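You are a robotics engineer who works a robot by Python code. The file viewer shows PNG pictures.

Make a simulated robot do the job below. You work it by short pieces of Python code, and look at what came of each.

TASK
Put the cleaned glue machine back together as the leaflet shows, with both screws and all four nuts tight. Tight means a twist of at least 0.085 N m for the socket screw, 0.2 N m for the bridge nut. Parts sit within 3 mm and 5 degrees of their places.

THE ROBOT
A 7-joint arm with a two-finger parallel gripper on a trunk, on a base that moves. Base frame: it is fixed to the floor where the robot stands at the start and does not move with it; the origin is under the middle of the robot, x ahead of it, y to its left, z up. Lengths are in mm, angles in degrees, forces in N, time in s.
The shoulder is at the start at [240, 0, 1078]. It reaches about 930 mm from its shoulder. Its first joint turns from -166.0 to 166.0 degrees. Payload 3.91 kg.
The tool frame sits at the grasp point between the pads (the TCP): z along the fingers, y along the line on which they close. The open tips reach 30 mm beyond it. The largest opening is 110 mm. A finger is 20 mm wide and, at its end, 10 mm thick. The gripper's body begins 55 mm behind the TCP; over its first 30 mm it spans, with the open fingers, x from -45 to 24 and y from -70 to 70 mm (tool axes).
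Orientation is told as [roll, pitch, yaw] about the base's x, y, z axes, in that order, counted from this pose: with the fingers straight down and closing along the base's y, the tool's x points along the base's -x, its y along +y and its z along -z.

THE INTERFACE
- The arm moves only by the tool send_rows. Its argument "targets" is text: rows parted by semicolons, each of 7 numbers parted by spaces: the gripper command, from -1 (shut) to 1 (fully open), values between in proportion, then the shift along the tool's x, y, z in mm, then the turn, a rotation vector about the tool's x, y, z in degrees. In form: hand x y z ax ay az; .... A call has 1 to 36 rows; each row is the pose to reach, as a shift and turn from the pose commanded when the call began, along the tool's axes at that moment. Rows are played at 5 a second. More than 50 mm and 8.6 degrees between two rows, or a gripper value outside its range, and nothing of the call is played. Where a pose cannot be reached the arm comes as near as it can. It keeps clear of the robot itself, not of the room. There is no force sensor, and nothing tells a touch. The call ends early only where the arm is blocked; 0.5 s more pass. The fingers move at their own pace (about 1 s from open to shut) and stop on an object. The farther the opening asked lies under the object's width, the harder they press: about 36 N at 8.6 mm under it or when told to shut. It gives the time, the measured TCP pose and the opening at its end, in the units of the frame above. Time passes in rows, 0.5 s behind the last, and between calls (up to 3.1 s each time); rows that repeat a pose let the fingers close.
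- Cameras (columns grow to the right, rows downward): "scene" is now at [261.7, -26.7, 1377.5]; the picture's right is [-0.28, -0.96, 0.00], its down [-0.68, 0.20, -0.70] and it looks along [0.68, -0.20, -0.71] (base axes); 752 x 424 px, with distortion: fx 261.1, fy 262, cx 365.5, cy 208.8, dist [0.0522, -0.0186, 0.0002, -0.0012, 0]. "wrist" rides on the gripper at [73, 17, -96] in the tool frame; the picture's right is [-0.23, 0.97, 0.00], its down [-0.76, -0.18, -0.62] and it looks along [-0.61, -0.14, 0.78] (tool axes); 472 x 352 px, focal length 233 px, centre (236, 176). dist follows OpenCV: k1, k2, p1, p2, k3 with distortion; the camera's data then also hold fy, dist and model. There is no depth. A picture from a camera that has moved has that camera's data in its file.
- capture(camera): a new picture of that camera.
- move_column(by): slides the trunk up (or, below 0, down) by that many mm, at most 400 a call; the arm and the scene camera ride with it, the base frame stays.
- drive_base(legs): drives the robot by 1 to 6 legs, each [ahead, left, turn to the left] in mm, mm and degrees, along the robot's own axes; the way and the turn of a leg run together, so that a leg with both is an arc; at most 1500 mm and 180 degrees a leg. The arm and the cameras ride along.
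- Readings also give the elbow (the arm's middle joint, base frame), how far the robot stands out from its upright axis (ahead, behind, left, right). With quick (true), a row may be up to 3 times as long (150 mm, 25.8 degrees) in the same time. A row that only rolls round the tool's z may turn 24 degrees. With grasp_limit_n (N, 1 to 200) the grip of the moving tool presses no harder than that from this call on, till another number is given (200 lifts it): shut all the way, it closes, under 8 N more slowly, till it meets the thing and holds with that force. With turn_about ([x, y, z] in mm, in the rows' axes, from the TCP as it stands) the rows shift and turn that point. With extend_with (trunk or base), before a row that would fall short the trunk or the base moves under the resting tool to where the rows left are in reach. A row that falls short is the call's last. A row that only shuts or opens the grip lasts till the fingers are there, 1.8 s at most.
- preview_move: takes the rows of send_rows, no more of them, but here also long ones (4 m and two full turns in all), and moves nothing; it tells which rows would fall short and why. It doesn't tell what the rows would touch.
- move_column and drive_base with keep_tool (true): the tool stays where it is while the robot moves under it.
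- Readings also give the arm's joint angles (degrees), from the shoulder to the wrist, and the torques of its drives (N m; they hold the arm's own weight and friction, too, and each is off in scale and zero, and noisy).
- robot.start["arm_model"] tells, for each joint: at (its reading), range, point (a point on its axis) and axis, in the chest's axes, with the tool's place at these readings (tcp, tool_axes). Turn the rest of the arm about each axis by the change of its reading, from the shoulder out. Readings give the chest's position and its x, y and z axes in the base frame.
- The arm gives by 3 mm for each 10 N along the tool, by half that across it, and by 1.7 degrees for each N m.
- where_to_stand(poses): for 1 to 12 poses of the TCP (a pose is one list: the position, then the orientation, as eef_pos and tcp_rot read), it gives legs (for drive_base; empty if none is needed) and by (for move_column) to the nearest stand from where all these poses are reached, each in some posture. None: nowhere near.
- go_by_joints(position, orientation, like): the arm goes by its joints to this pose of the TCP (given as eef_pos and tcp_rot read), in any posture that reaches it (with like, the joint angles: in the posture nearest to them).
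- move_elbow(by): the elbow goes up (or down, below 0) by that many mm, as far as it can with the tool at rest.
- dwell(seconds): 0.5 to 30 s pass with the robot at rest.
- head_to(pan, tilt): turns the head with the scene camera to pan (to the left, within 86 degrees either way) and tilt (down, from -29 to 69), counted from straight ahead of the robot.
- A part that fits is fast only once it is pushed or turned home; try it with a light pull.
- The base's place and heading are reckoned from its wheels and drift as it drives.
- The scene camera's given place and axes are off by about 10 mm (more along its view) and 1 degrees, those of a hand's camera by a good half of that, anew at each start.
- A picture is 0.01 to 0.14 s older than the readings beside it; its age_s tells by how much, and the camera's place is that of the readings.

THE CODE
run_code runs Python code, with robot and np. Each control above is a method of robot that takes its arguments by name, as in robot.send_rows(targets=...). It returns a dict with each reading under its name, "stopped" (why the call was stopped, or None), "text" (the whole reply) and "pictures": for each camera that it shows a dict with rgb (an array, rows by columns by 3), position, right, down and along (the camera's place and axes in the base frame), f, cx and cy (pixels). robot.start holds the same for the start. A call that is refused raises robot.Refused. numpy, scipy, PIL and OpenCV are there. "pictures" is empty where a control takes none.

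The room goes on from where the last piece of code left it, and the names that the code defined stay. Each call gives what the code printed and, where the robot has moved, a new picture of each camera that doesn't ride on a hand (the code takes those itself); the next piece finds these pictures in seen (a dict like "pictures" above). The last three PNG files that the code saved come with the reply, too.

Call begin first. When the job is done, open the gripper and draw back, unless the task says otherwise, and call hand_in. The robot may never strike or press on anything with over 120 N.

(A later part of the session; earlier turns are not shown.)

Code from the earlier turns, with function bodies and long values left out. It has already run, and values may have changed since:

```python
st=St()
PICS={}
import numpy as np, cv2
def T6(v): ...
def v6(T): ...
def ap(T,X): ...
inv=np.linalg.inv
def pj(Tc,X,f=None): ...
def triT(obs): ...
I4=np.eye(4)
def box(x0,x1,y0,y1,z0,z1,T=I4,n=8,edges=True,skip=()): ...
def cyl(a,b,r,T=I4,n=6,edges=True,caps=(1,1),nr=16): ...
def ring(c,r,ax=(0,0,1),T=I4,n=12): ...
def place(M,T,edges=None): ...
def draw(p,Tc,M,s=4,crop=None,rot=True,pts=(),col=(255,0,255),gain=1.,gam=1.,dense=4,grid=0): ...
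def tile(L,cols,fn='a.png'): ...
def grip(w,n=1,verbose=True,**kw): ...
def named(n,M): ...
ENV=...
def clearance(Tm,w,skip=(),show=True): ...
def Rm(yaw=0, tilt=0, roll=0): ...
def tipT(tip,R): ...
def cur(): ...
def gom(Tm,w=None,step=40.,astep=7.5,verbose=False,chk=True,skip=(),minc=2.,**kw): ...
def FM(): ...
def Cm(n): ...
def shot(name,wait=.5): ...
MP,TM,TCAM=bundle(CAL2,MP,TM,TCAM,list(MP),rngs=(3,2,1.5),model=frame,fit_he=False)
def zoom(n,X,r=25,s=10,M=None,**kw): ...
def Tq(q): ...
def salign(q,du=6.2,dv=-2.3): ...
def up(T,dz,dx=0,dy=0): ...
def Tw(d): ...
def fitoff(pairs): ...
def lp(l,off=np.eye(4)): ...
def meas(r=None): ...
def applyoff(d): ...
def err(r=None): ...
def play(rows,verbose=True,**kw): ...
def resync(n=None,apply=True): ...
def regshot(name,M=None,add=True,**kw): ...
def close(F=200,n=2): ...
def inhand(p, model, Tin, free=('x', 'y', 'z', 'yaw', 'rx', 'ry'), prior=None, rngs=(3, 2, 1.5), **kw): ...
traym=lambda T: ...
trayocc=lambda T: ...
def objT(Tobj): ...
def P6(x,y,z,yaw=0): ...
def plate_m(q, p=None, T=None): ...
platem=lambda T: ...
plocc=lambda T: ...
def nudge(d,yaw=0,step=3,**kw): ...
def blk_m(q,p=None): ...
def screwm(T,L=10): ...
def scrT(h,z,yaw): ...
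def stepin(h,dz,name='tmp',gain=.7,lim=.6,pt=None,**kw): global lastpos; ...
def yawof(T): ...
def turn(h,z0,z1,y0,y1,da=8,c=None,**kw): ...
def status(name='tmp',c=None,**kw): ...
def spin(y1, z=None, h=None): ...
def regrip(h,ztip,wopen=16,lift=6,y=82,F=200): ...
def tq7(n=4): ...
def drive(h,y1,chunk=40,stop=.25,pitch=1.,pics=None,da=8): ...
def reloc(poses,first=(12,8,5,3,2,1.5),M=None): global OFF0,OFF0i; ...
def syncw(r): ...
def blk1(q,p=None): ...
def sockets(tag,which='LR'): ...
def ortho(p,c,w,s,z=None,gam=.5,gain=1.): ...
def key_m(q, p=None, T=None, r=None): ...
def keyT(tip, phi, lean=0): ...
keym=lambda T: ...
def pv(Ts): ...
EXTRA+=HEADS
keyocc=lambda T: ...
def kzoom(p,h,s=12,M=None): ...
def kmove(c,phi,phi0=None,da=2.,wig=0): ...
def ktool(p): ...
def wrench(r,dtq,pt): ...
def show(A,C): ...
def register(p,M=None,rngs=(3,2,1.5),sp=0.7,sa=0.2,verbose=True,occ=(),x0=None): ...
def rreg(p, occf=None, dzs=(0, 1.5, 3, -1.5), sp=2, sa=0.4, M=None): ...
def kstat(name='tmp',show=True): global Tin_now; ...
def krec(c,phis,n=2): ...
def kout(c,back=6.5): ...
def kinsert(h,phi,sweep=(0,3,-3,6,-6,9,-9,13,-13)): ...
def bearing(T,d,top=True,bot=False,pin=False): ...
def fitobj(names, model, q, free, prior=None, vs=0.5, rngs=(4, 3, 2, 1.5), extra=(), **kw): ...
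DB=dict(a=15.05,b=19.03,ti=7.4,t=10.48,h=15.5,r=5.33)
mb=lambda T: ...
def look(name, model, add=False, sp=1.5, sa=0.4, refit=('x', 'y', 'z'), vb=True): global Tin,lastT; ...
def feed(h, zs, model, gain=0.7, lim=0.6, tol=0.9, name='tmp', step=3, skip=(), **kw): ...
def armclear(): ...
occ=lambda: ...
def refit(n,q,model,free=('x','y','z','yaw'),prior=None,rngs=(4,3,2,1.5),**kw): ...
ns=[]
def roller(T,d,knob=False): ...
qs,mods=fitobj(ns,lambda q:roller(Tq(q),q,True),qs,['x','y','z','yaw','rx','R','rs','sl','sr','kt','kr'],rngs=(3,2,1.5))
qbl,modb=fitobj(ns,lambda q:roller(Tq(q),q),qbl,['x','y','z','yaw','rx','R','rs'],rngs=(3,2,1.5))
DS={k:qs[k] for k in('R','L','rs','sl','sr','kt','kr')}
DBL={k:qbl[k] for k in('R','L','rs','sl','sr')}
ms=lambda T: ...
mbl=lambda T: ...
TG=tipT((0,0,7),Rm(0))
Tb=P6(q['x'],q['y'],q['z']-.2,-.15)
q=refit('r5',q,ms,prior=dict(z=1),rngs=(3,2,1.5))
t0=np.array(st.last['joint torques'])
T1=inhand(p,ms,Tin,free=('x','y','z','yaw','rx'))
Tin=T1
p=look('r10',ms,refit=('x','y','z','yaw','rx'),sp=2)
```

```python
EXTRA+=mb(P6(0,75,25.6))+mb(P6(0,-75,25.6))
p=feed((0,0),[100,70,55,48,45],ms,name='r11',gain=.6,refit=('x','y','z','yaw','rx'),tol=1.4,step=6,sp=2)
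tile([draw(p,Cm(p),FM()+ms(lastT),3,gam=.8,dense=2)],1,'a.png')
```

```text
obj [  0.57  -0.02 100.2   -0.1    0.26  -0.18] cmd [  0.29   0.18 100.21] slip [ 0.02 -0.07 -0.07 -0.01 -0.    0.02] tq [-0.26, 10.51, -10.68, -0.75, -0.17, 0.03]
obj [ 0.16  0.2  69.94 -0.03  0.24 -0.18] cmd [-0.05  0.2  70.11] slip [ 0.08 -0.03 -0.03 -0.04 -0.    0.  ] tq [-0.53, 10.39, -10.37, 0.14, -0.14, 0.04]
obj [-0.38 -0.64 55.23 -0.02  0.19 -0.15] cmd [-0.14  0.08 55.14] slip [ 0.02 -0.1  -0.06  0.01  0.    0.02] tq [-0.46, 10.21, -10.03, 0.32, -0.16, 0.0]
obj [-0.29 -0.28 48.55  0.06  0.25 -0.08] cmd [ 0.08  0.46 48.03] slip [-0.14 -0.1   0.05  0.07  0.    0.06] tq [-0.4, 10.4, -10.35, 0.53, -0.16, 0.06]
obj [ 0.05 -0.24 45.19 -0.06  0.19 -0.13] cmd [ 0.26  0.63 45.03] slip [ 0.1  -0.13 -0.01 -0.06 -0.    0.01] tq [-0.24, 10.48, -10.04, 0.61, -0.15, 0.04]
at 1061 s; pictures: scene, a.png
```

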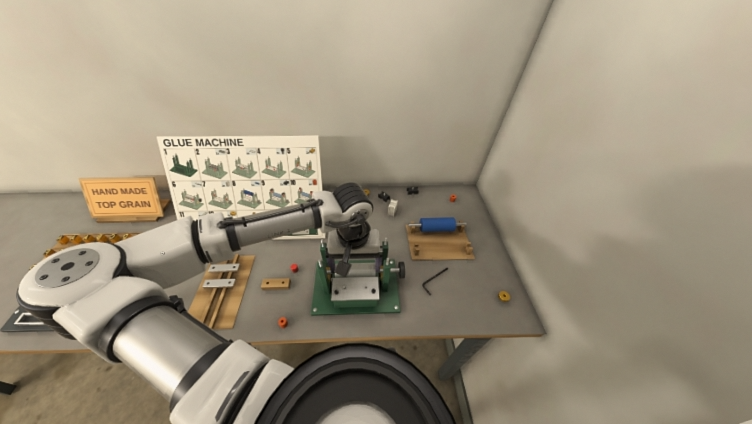

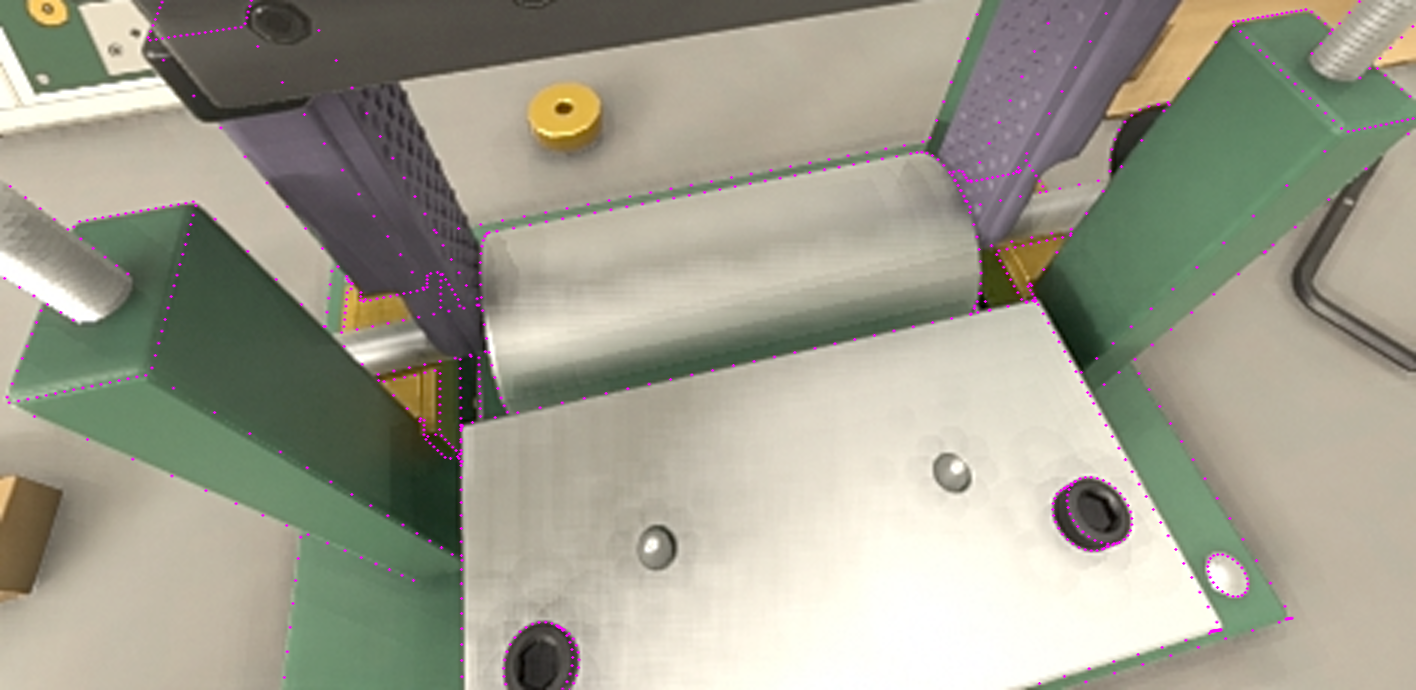

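```python
for i in range(7):
    nudge([0,0,-1],step=1,minc=.3);p=look('r12',ms,refit=('x','y','z','yaw','rx'),sp=2)
    if lastT[2,3]-(cur()@Tin)[2,3]>1.5: break
```

```text
obj [ 0.23 -0.16 44.79 -0.03  0.2  -0.11] cmd [ 0.26  0.63 44.03] slip [ 0.14 -0.14 -0.04 -0.05 -0.    0.03] tq [-0.43, 10.34, -10.36, 0.7, -0.21, 0.08]
obj [ 0.42 -0.09 43.36 -0.11  0.2  -0.17] cmd [ 0.26  0.63 43.03] slip [ 0.19 -0.14 -0.13 -0.11  0.   -0.01] tq [-0.31, 10.83, -10.25, 0.81, -0.16, 0.02]
obj [ 0.52  0.04 42.04 -0.12  0.2  -0.14] cmd [ 0.26  0.63 42.03] slip [ 0.16 -0.12 -0.08 -0.13 -0.    0.01] tq [-0.6, 10.18, -10.25, 0.57, -0.14, 0.05]
obj [ 0.5   0.02 42.02 -0.13  0.2  -0.14] cmd [ 0.26  0.63 41.03] slip [ 0.16 -0.14 -0.08 -0.13 -0.    0.02] tq [-0.8, 10.58, -10.31, 0.6, -0.12, 0.05]
obj [ 0.62  0.08 41.16 -0.25  0.2  -0.1 ] cmd [ 0.26  0.63 40.03] slip [ 0.16 -0.15 -0.07 -0.17 -0.    0.05] tq [-0.75, 10.25, -9.91, 0.43, -0.17, 0.18]
WARN tip [ 0.53  0.55 46.86] err [-0.05 -0.71  2.71 -0.31  0.16 -0.16] open 99.7 J [-63.6, 92.2, 98.4, 133.7, -86.0, -82.6, -65.5]
obj [ 0.62  0.08 40.98 -0.26  0.21 -0.12] cmd [ 0.26  0.63 39.03] slip [ 0.16 -0.15 -0.07 -0.16 -0.    0.05] tq [-0.45, 10.21, -8.4, 0.58, -0.06, 0.02]
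at 1067 s; pictures: scene
```

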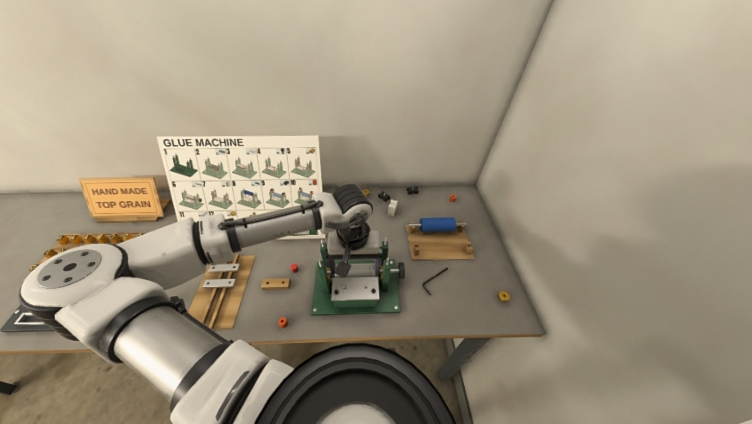

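```python
nudge([0,0,.5],step=1,minc=.3);grip(107,2);gom(up(cur(),20),step=5,minc=.3);gom(up(cur(),45),step=15,minc=.3)
p=regshot('r13',occ=place(ms(P6(0,0,41)),I4,False),sp=1.5)
qq,mod=fitobj(['r13'],lambda q:ms(Tq(q)),dict(x=0,y=0,z=41,yaw=0,rx=0),['x','y','z','yaw','rx'],extra=occ(),rngs=(2,1.5))
gom(up(cur(),60),step=20,minc=.3)
tile([draw(p,Cm(p),FM()+ms(Tq(qq)),3,gam=.8,dense=2)],1,'a.png')
```

```text
open 106.8 err [ 0.37  2.4  -0.31]
reg n 376 med 0.22 dtip [ 0.02 -0.61  0.54] drot [-0.09  0.21 -0.17] sd [0.06 0.08 0.08]
n 79 med 0.19 x=0.09(0.12) y=0.18(0.07) z=41.36(0.29) yaw=0.00(0.08) rx=0.11(0.20)
at 1071 s; pictures: scene, a.png
```

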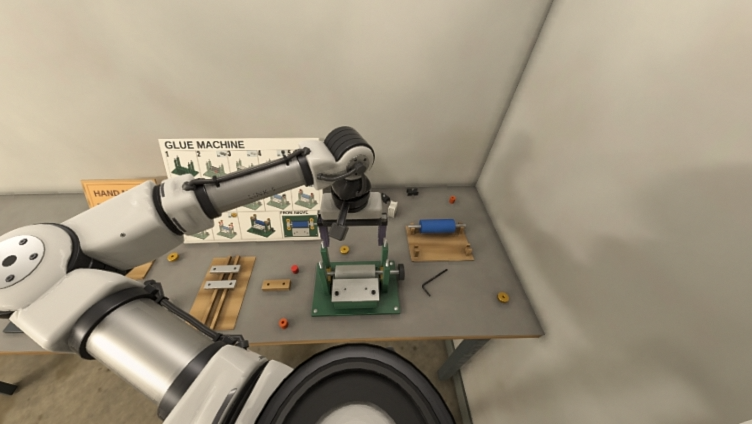

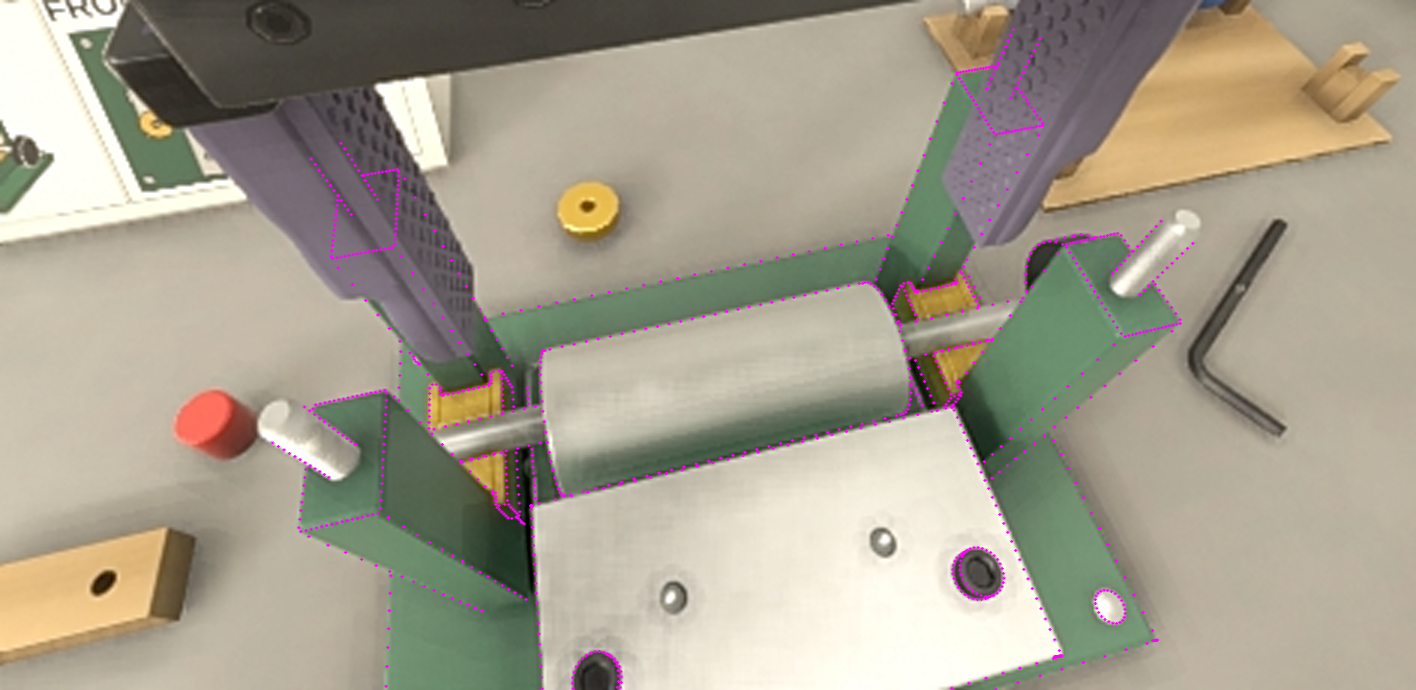

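```python
EXTRA+=ms(P6(0,0.1,41.2));ENV['steel']=named('steel',ms(P6(0,0.1,41.2)))
gom([tipT((0,0,180),Rm(0)),tipT((235,-120,150),Rm(0))],w=50)
ns=[]
for i,(tip,R) in enumerate([((240,-121,55),Rm(0)),((246,-115,52),Rm(50)),((246,-105,50),Rm(90,20)),((246,-121,52),Rm(-50))]):
    gom(tipT(tip,R));shot('w%d'%i);ns.append('w%d'%i)
tile([zoom(n,(246,-121,14),(58,50),7,gam=1.3,grid=10) for n in ns],2,'a.png')
```

```text
at 1084 s; pictures: scene, a.png
```

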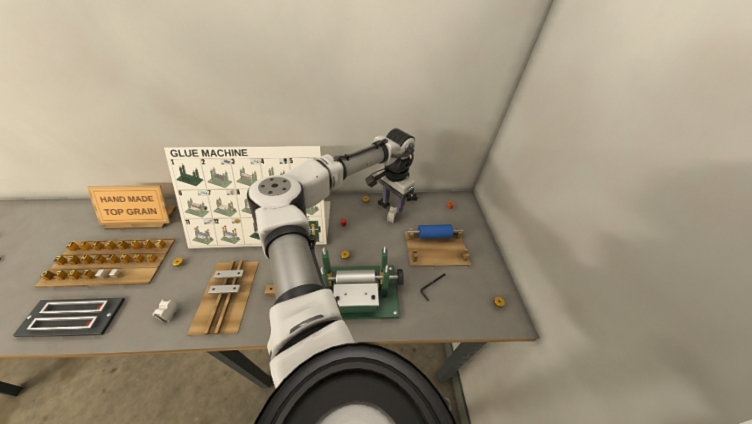

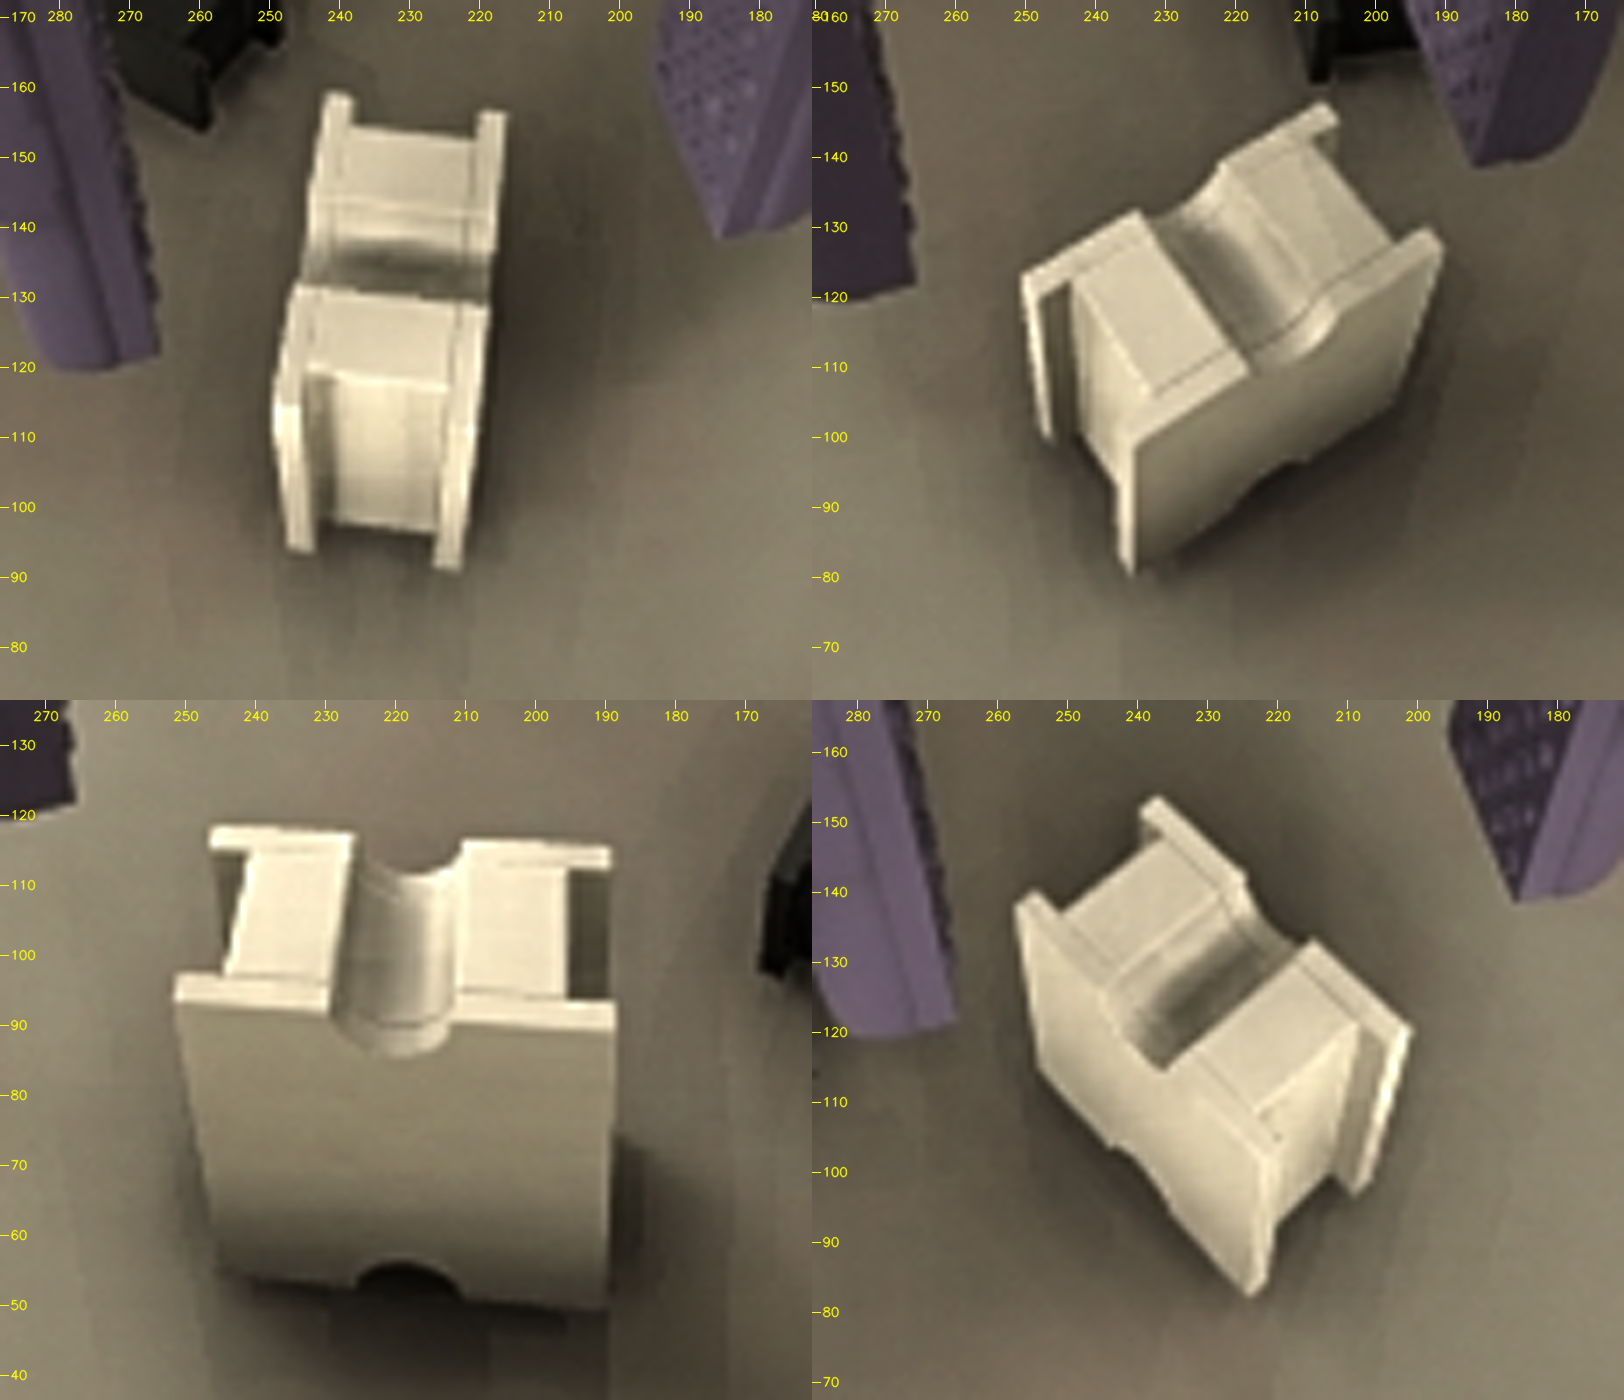

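```python
q=dict(x=246,y=-121,z=-10,yaw=-17,**DB);q['h']=42
X,_=triT([(Cm('w0'),231.5,136.5),(Cm('w1'),220.5,125.5),(Cm('w2'),219,105),(Cm('w3'),229,128.5)]);print(X,_)
q.update(x=X[0],y=X[1],h=X[2]+10)
q,mod=fitobj(ns,lambda q:bearing(Tq(q),q,True,True),q,['x','y','z','yaw','a','b','ti','t','h','r'],prior=dict(z=.3,a=.2,b=.2,ti=.2,t=.2))
def notches(T,h): return [ring((0,u*10.5,z),5.3,(0,1,0),T,24) for u in(1,-1) for z in(0,h)]
tile([zoom(n,(246,-121,14),(58,50),7,M=mod(q,PICS[n])+place(notches(Tq(q),q['h']),T6([q['x%d'%i],q['y%d'%i],q['z%d'%i],0,0,0])),gam=1,dense=2) for i,n in enumerate(ns)],2,'a.png')
```

```text
[ 247.12 -121.31   31.89] [0.85, 0.53, 0.27, 1.32]
n 377 med 0.13 x=247.39(0.27) y=-121.50(0.26) z=-10.00(0.27) yaw=-20.38(0.08) a=14.98(0.05) b=18.99(0.05) ti=7.32(0.04) t=10.41(0.04) h=41.87(0.16) r=5.39(0.06) x0=0.70(0.28) y0=0.55(0.26) z0=0.59(0.35) x1=0.21(0.27) y1=-0.34(0.26) z1=0.10(0.34) x2=-0.51(0.26) y2=-0.13(0.31) z2=0.09(0.29) x3=-0.39(0.26) y3=-0.08(0.30) z3=-0.78(0.34)
at 1084 s; pictures: a.png
```

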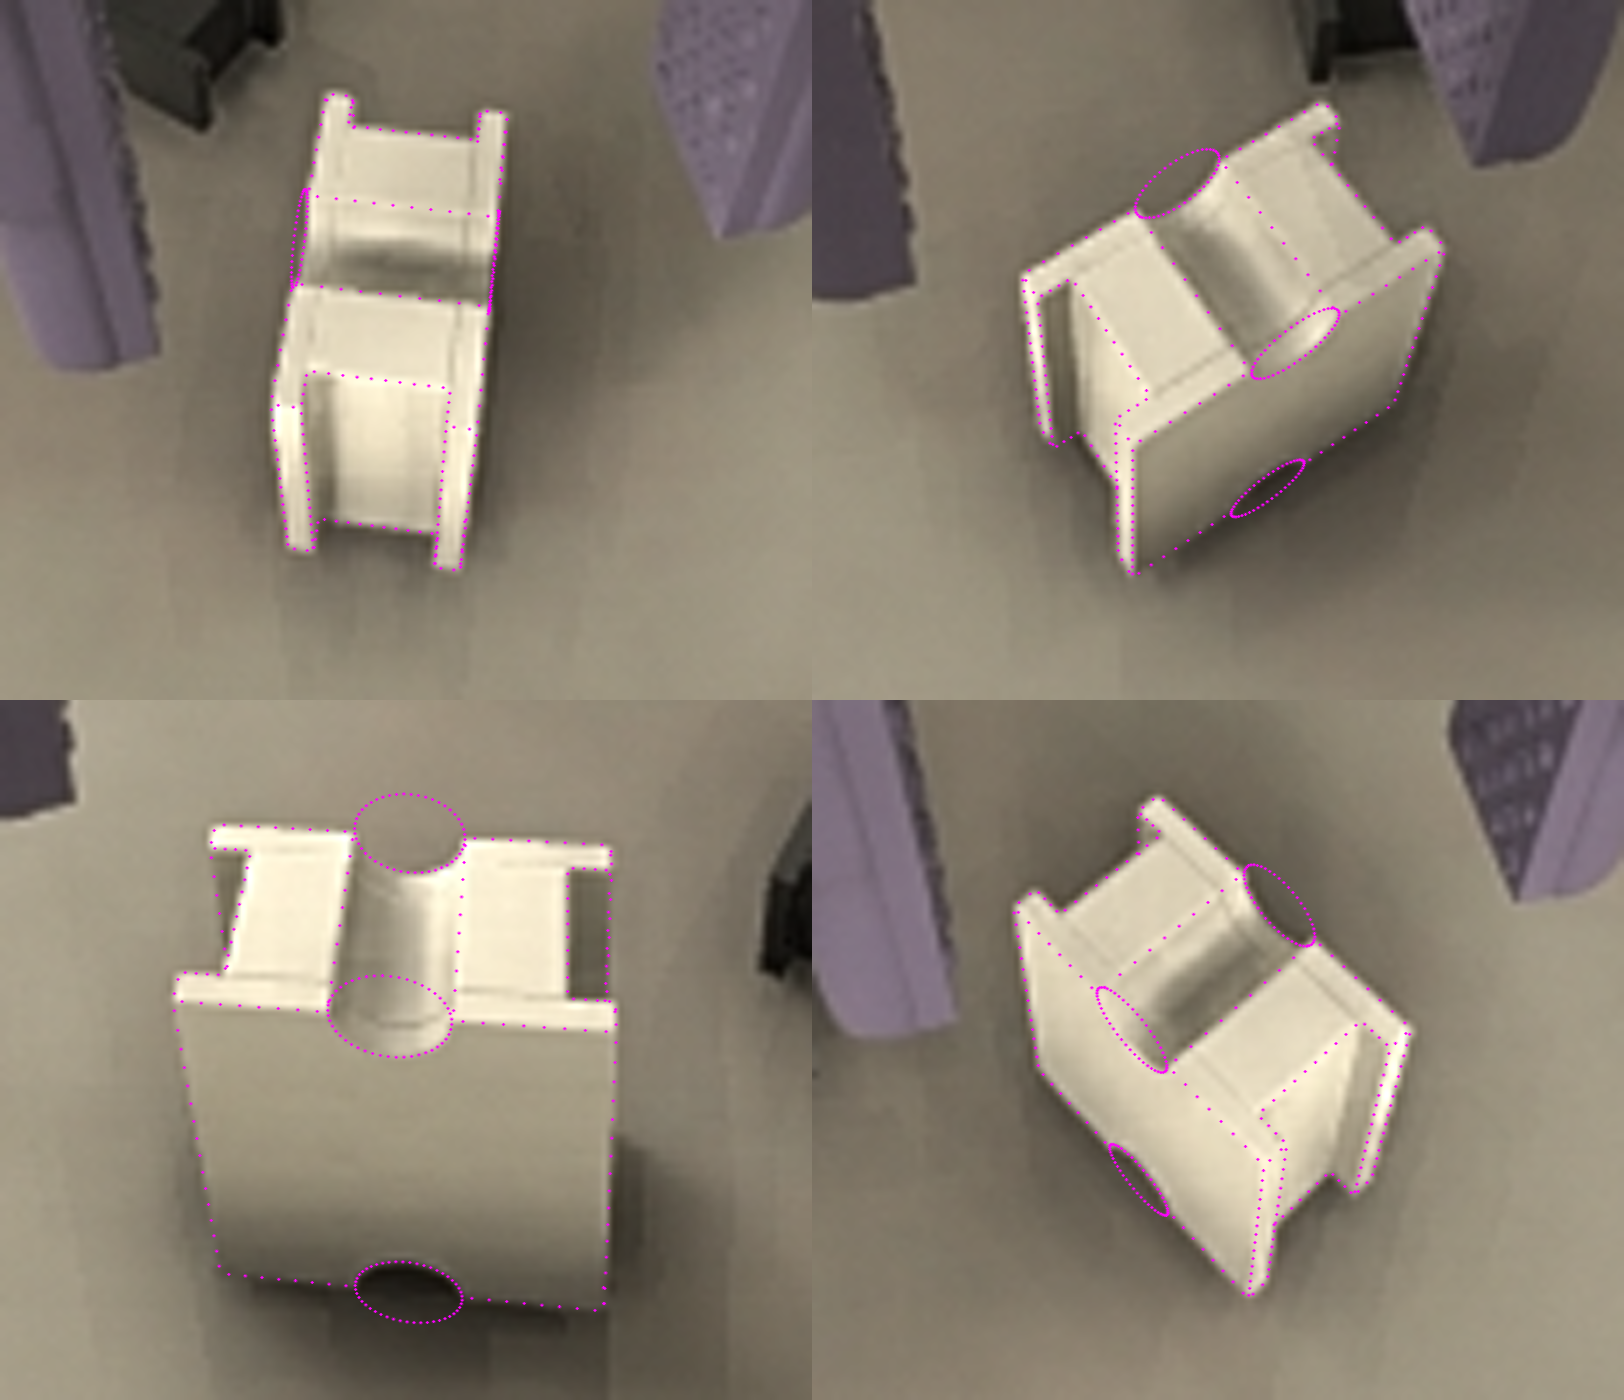

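```python
DW=dict(a=14.98,b=18.99,ti=7.35,t=10.43,h=41.9,r=5.35);mw=lambda T:bearing(T,DW,True,True)
q={k:q[k] for k in('x','y','z','yaw')};ENV['white2']=named('white2',[box(-19,19,-10.5,10.5,0,42,Tq(q))])
TG=tipT((0,0,28),Rm(0));Tb=Tq(q)
gom(up(Tb@TG,24),w=38);shot('w4');q=refit('w4',q,mw,rngs=(3,2,1.5));Tb=P6(q['x'],q['y'],-10.3,q['yaw'])
gom(up(Tb@TG,6),step=8);gom(Tb@TG,step=3);shot('w5');q2=refit('w5',q,mw,rngs=(3,2,1.5),prior=dict(z=1))
assert abs(q2['x']-q['x'])<1.5 and abs(q2['y']-q['y'])<1.5
close();del ENV['white2'];gom(up(cur(),6),step=3);gom(up(cur(),40),step=15);p=shot('w6')
Tin=inhand(p,mw,inv(Tb@TG)@Tq(q2),prior=dict(x=1,y=.5,z=.5,yaw=.3,rx=.3,ry=.5));print(v6(TG@Tin),st.last['opening'])
u,v=pj(TCAM,ap(Tin,[0,0,28]))
tile([zoom('w5',Tb[:3,3]+[0,0,28],(60,55),6,M=mw(Tq(q2)),dense=2),draw(p,TCAM,mw(Tin),6,(u-60,v-55,u+60,v+55),dense=2)],2,'a.png')
```

```text
n 100 med 0.15 x=247.49(0.10) y=-121.86(0.08) z=-9.74(0.23) yaw=-20.15(0.13)
n 104 med 0.13 x=247.26(0.11) y=-122.17(0.09) z=-9.96(0.24) yaw=-20.56(0.12)
closed 20.0 err [-0.02 -0.2  -0.72 -0.09 -0.14  0.08]
n 77 med 0.14 x=-0.14(0.15) y=0.23(0.11) z=-0.14(0.32) yaw=0.35(0.22) rx=-0.14(0.14) ry=0.40(0.16)
[-0.25 -0.14  0.21 -0.14  0.4  -0.05] 20.0
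at 1092 s; pictures: scene, a.png
```

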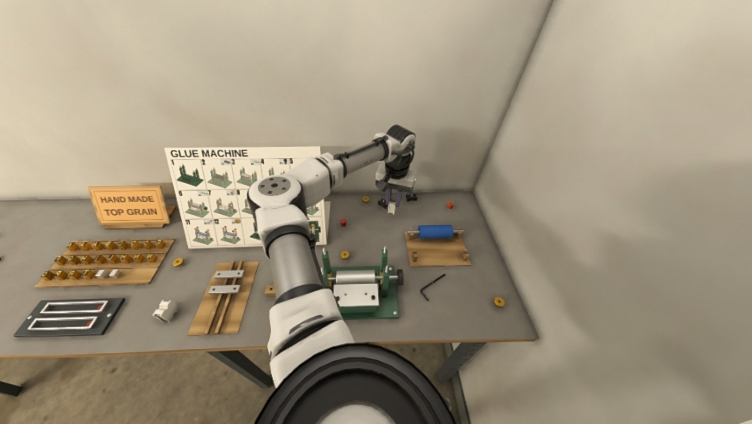

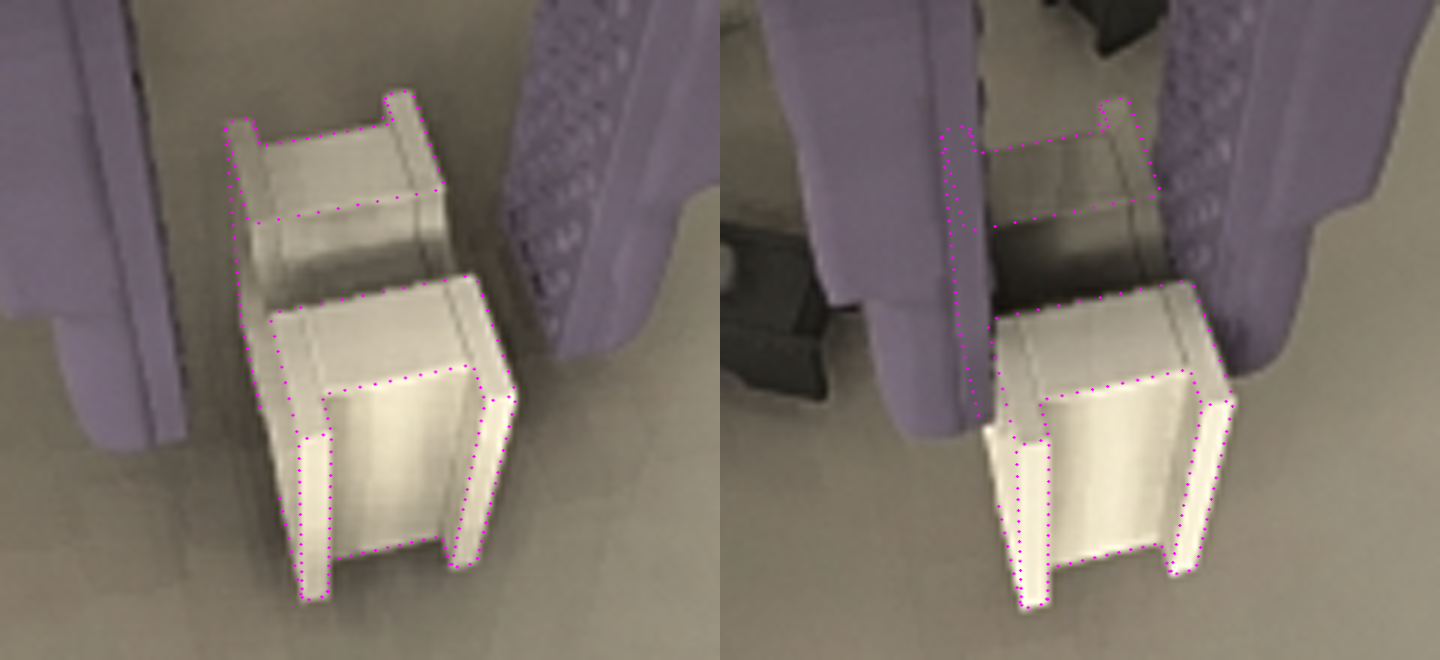

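```python
Tin=inv(TG)@T6([-.2,-.1,.2,0,.25,0])
gom([objT(P6(230,-110,165,-15)),objT(P6(0,-75,165,0))],verbose=True);armclear()
gom(objT(P6(0,-75,126,0)),step=15);p=look('w7',mw,refit=('x','y','z'))
p=feed((0,-75),[123,121.5],mw,name='w8',gain=.6,tol=1.4)
tile([zoom('w8',lastT[:3,3]+[0,0,20],(60,55),7,gam=.8),zoom('w8',lastT[:3,3]+[0,0,20],(60,55),7,M=FM()+mw(lastT),gam=.8,dense=2)],2,'a.png')
```

```text
tip [  0.08 -74.9  192.8 ] err [-0.05 -0.57  0.7   0.01  0.11  0.13] open 20.0 J [-51.8, 98.7, 81.4, 132.0, -102.2, -90.5, -76.4]
elbow [-120.09  265.49  417.37] forearm axis to stud 280.0
obj [ -0.54 -75.91 125.61  -0.09   0.18   0.06] cmd [  0. -75. 126.] slip [ 0.06 -0.01  0.03  0.    0.    0.  ] tq [-0.46, 9.7, -9.06, -0.87, -0.12, 0.02]
obj [ -0.46 -75.07 123.99  -0.05   0.15   0.06] cmd [  0.33 -74.45 123.39] slip [ 0.08 -0.02 -0.    0.    0.    0.  ] tq [-0.5, 9.72, -9.18, -0.69, -0.08, -0.02]
obj [ -0.43 -75.06 122.37  -0.06   0.13   0.05] cmd [  0.6  -74.41 121.89] slip [ 0.11 -0.05 -0.05  0.    0.    0.  ] tq [-0.7, 10.07, -8.97, -0.86, -0.15, -0.02]
at 1099 s; pictures: scene, a.png
```

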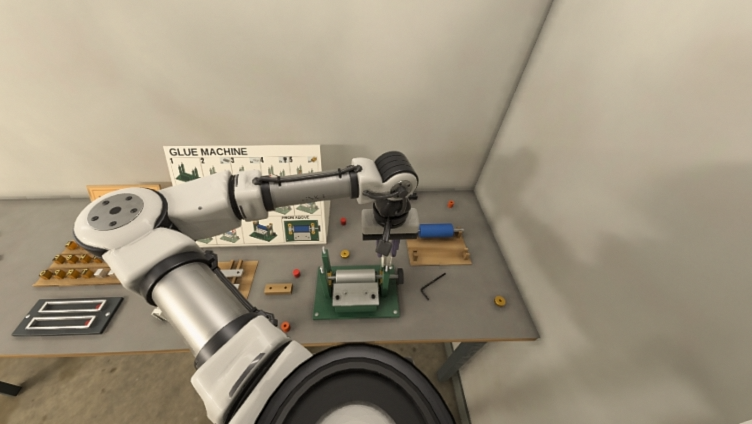

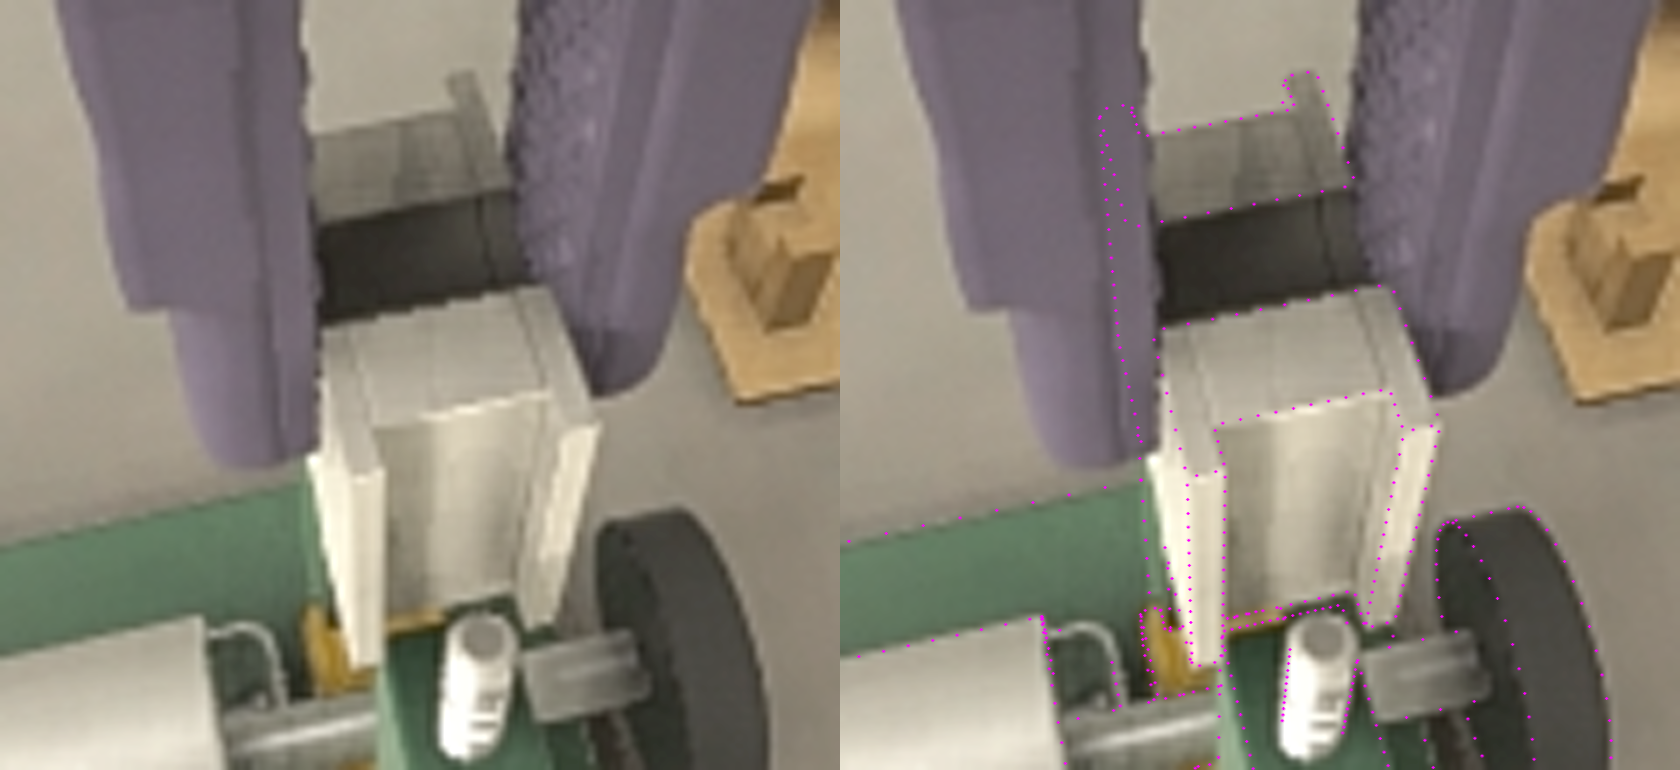

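```python
p=feed((0,-75),[120.5,119,117,114,108,98,80],mw,name='w8',gain=.4,tol=1.2)
tile([zoom('w8',lastT[:3,3]+[0,0,20],(60,55),7,gam=.8),zoom('w8',lastT[:3,3]+[0,0,20],(60,55),7,M=FM()+mw(lastT),gam=.8,dense=2)],2,'a.png')
```

```text
obj [  0.62 -75.15 120.35  -0.05   0.19   0.08] cmd [  0.77 -74.39 120.02] slip [ 0.06 -0.02  0.02  0.    0.    0.  ] tq [-0.49, 10.34, -8.91, -0.64, -0.13, -0.03]
obj [ -0.32 -75.01 118.68  -0.02   0.18   0.07] cmd [  0.52 -74.33 118.6 ] slip [ 0.08 -0.05 -0.02  0.    0.    0.  ] tq [-0.25, 9.89, -8.84, -0.83, -0.12, 0.02]
obj [  0.17 -74.96 117.2   -0.04   0.22   0.07] cmd [  0.65 -74.33 116.76] slip [ 0.11 -0.07 -0.04  0.    0.    0.  ] tq [-0.32, 9.84, -9.0, -0.83, -0.14, -0.02]
obj [  0.2  -75.01 113.94  -0.05   0.2    0.07] cmd [  0.58 -74.34 113.66] slip [ 0.19 -0.09 -0.15  0.    0.    0.  ] tq [-0.45, 10.27, -8.69, -0.82, -0.16, -0.03]
obj [  0.26 -74.88 107.86  -0.05   0.17   0.06] cmd [  0.5  -74.33 107.69] slip [ 0.15 -0.09 -0.14  0.    0.    0.  ] tq [-0.41, 10.07, -8.92, -0.71, -0.16, -0.05]
obj [  0.14 -74.87  98.44  -0.05   0.22   0.05] cmd [  0.4  -74.38  97.76] slip [-0.1   0.02  0.07  0.    0.    0.  ] tq [-0.51, 10.27, -9.1, -0.25, -0.12, -0.03]
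obj [ -0.08 -74.59  80.26  -0.1    0.22   0.04] cmd [  0.34 -74.43  79.76] slip [-0.05  0.14  0.15  0.    0.    0.  ] tq [-0.57, 9.99, -8.95, 0.02, -0.14, -0.1]
at 1109 s; pictures: scene, a.png
```

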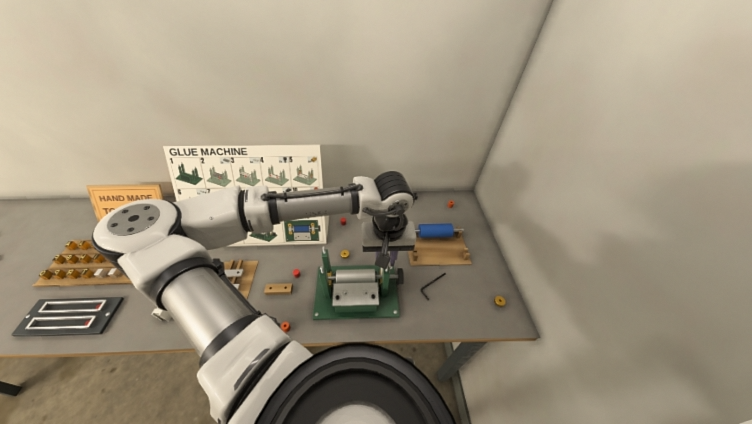

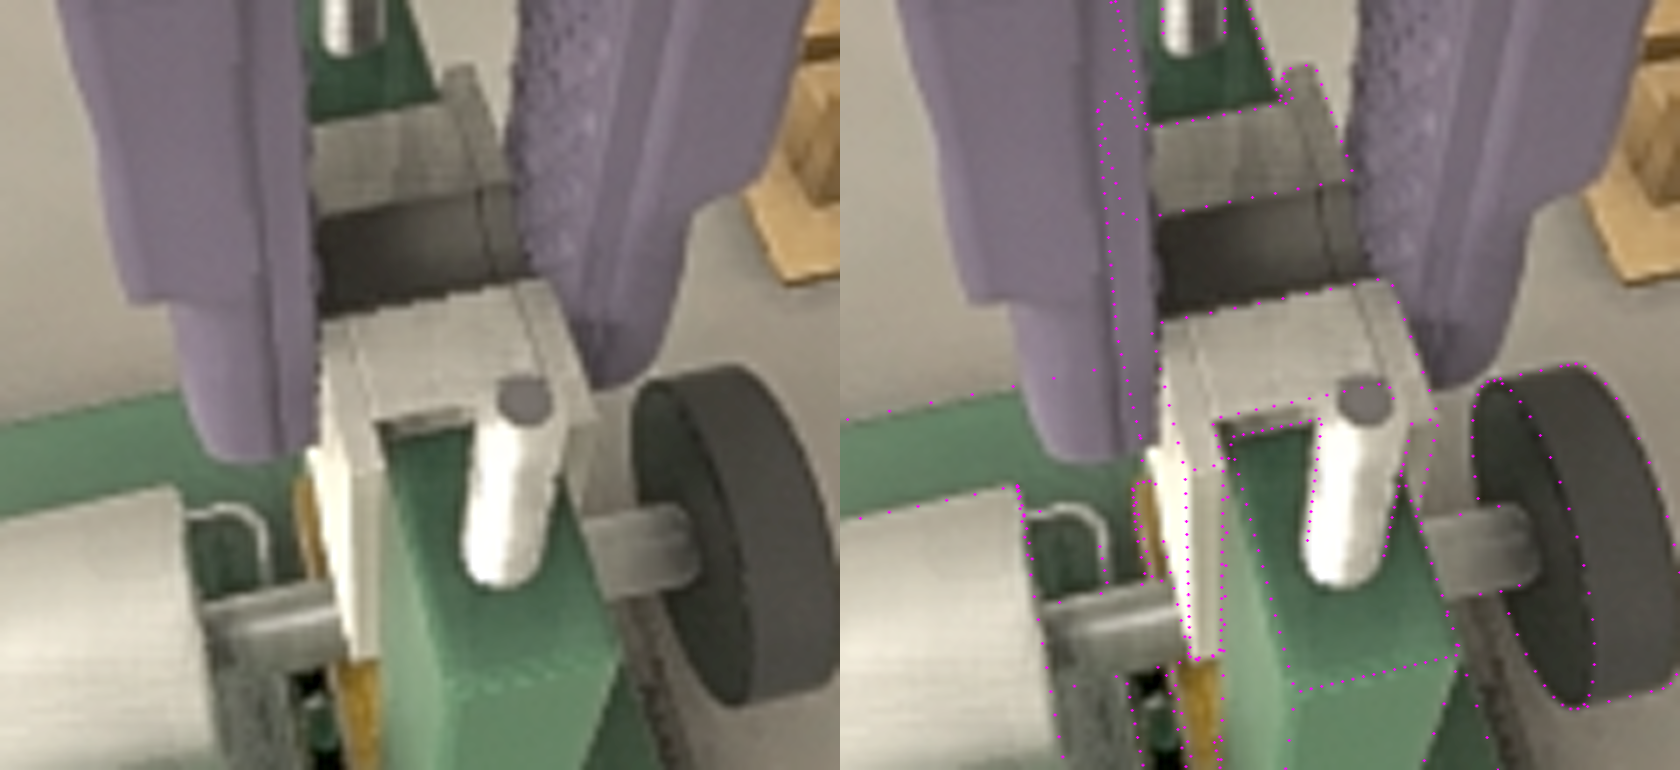

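```python
p=feed((0,-75),[62,49,45,43],mw,name='w9',gain=.3,tol=1.2)
def seat(model,n=6,dz=.8,tol=1.4,name='tmp',**kw):
    for i in range(n):
        nudge([0,0,-dz],step=1,minc=.3);p=look(name,model,**kw)
        if lastT[2,3]-(cur()@Tin)[2,3]>tol or (inv(Tin)@p['Ti'])[2,3]>.8: break
    return p
p=seat(mw,name='w9')
tile([zoom('w9',lastT[:3,3]+[0,0,20],(60,55),7,gam=.8),zoom('w9',lastT[:3,3]+[0,0,20],(60,55),7,M=FM()+mw(lastT),gam=.8,dense=2)],2,'a.png')
```

```text
obj [  0.15 -74.98  61.85  -0.02   0.26   0.03] cmd [  0.37 -74.56  61.5 ] slip [ 0.14  0.32 -0.    0.    0.    0.  ] tq [-0.49, 10.7, -9.06, 0.32, -0.11, 0.02]
obj [  0.13 -74.78  48.95   0.01   0.22   0.05] cmd [  0.32 -74.56  48.57] slip [ 0.16  0.33 -0.01  0.    0.    0.  ] tq [-0.7, 10.06, -8.96, 0.3, -0.21, -0.07]
obj [  0.13 -74.78  45.03  -0.03   0.23   0.04] cmd [  0.28 -74.63  44.6 ] slip [ 0.18  0.23 -0.01  0.    0.    0.  ] tq [-0.48, 10.14, -8.91, 1.0, -0.15, -0.05]
obj [  0.12 -74.86  42.96  -0.11   0.23   0.04] cmd [  0.24 -74.7   42.58] slip [0.15 0.21 0.02 0.   0.   0.  ] tq [-0.78, 10.28, -8.77, 0.51, -0.11, 0.01]
obj [  0.09 -74.75  41.94  -0.08   0.26   0.04] cmd [  0.24 -74.7   41.78] slip [0.1  0.3  0.08 0.   0.   0.  ] tq [-0.56, 10.18, -8.71, 0.69, -0.11, 0.01]
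obj [  0.14 -74.77  41.95  -0.1    0.24   0.03] cmd [  0.24 -74.7   40.98] slip [0.12 0.26 0.09 0.   0.   0.  ] tq [-0.44, 10.4, -8.78, 0.69, -0.1, 0.0]
obj [  0.09 -74.69  41.61  -0.08   0.19   0.03] cmd [  0.24 -74.7   40.18] slip [0.09 0.31 0.11 0.   0.   0.  ] tq [-0.49, 9.99, -7.96, 0.71, -0.16, 0.05]
at 1118 s; pictures: scene, a.png
```

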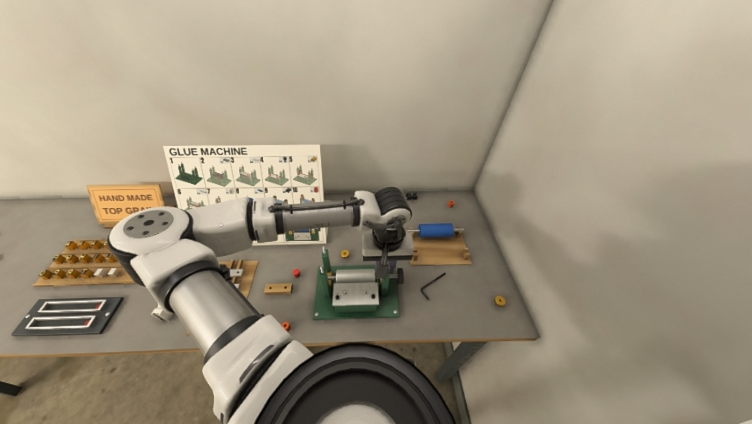

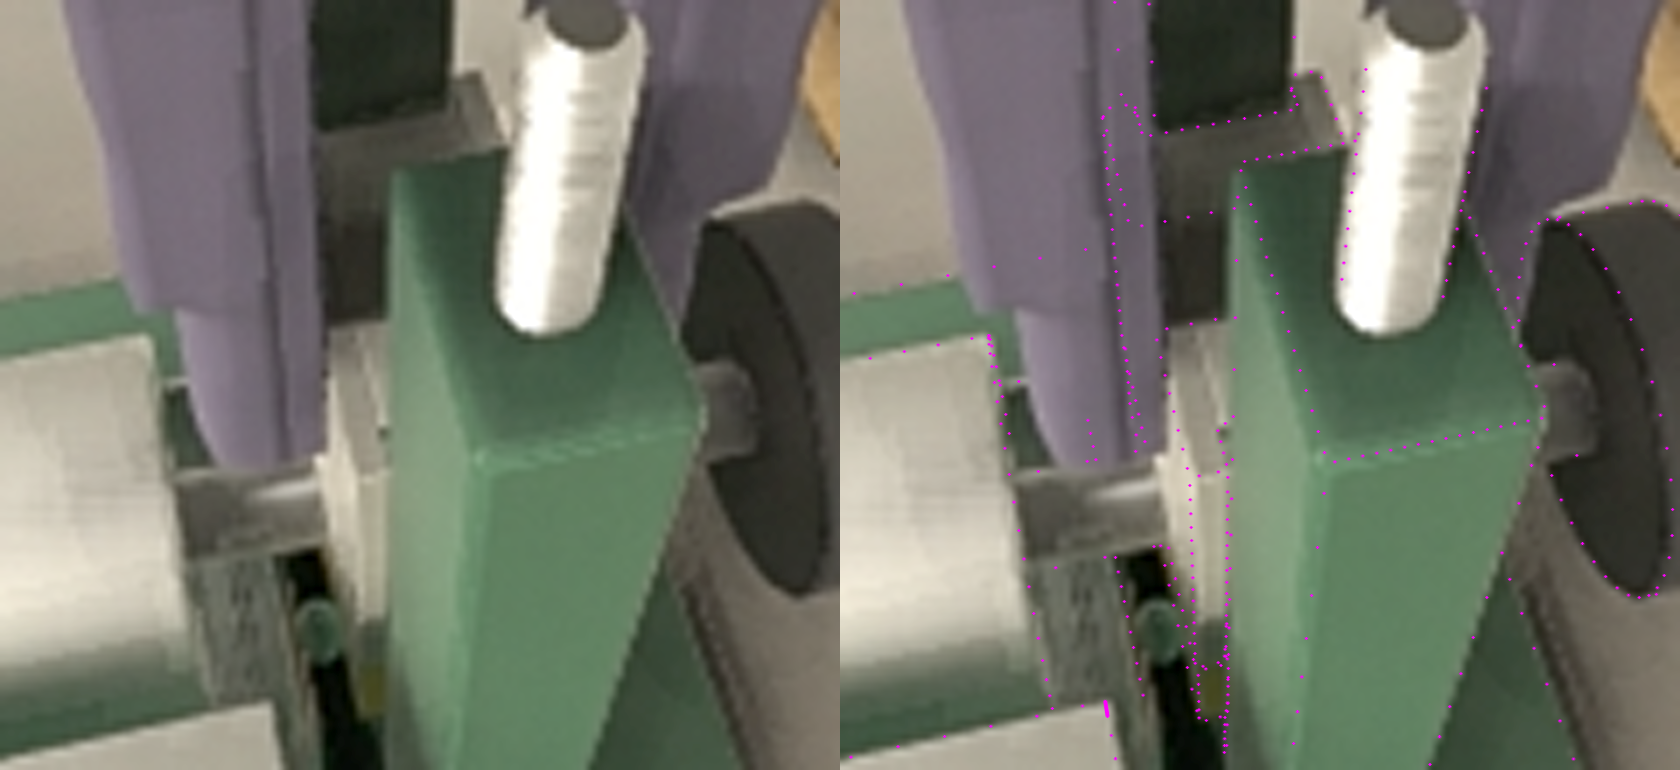

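```python
nudge([0,0,1],step=1,minc=.3);grip(30,2);gom(up(cur(),20),step=5,minc=.3);gom(up(cur(),90),step=20)
EXTRA+=mw(P6(0,-75,41.5));ENV['whiteR']=named('whiteR',[box(-19,19,-64.5,-85.5,41,83.5)])
gom(tipT((0,-20,170),Rm(0)),w=50);p=regshot('w10');a0=draw(p,Cm(p),FM(),2,gam=.8,dense=2)
ENV['rack']=named('rack',[box(-115,115,290,410,-10,-4),box(-110,110,328,372,-10,3),box(-12,58,310,398,-10,10)])
ENV['others']=named('others',[box(-140,0,545,830,-10,15),box(10,220,560,950,-10,30),box(-25,15,175,245,-10,10)])
ENV['orange1']=named('orange1',[cyl((-104,171,-10),(-104,171,12),10)])
print(pv([tipT((0,200,180),Rm(0)),tipT((-55,470,150),Rm(0)),tipT((-55,470,60),Rm(0))]))
gom([tipT((0,200,180),Rm(0)),tipT((-55,470,150),Rm(0)),tipT((-60,470,70),Rm(0))],verbose=True);armclear();p=shot('w11')
tile([a0,draw(p,Cm(p),None,2,gam=.8,grid=20)],2,'a.png')
```

```text
open 29.8 err [ 1.23  1.63 -0.92]
reg n 519 med 0.20 dtip [-0.5  -0.85  0.01] drot [-0.08  0.    0.09] sd [0.09 0.12 0.1 ]
every row is in reach
 tip [-60. 470.  70.] err [-0.36 -1.68 -0.23 -0.09 -0.14  0.13] open 49.8 J [-99.9, 84.4, 91.9, 89.8, -84.4, -88.1, 14.5]
elbow [-400.11  346.15  321.45] forearm axis to others 298.0
at 1127 s; pictures: scene, a.png
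```

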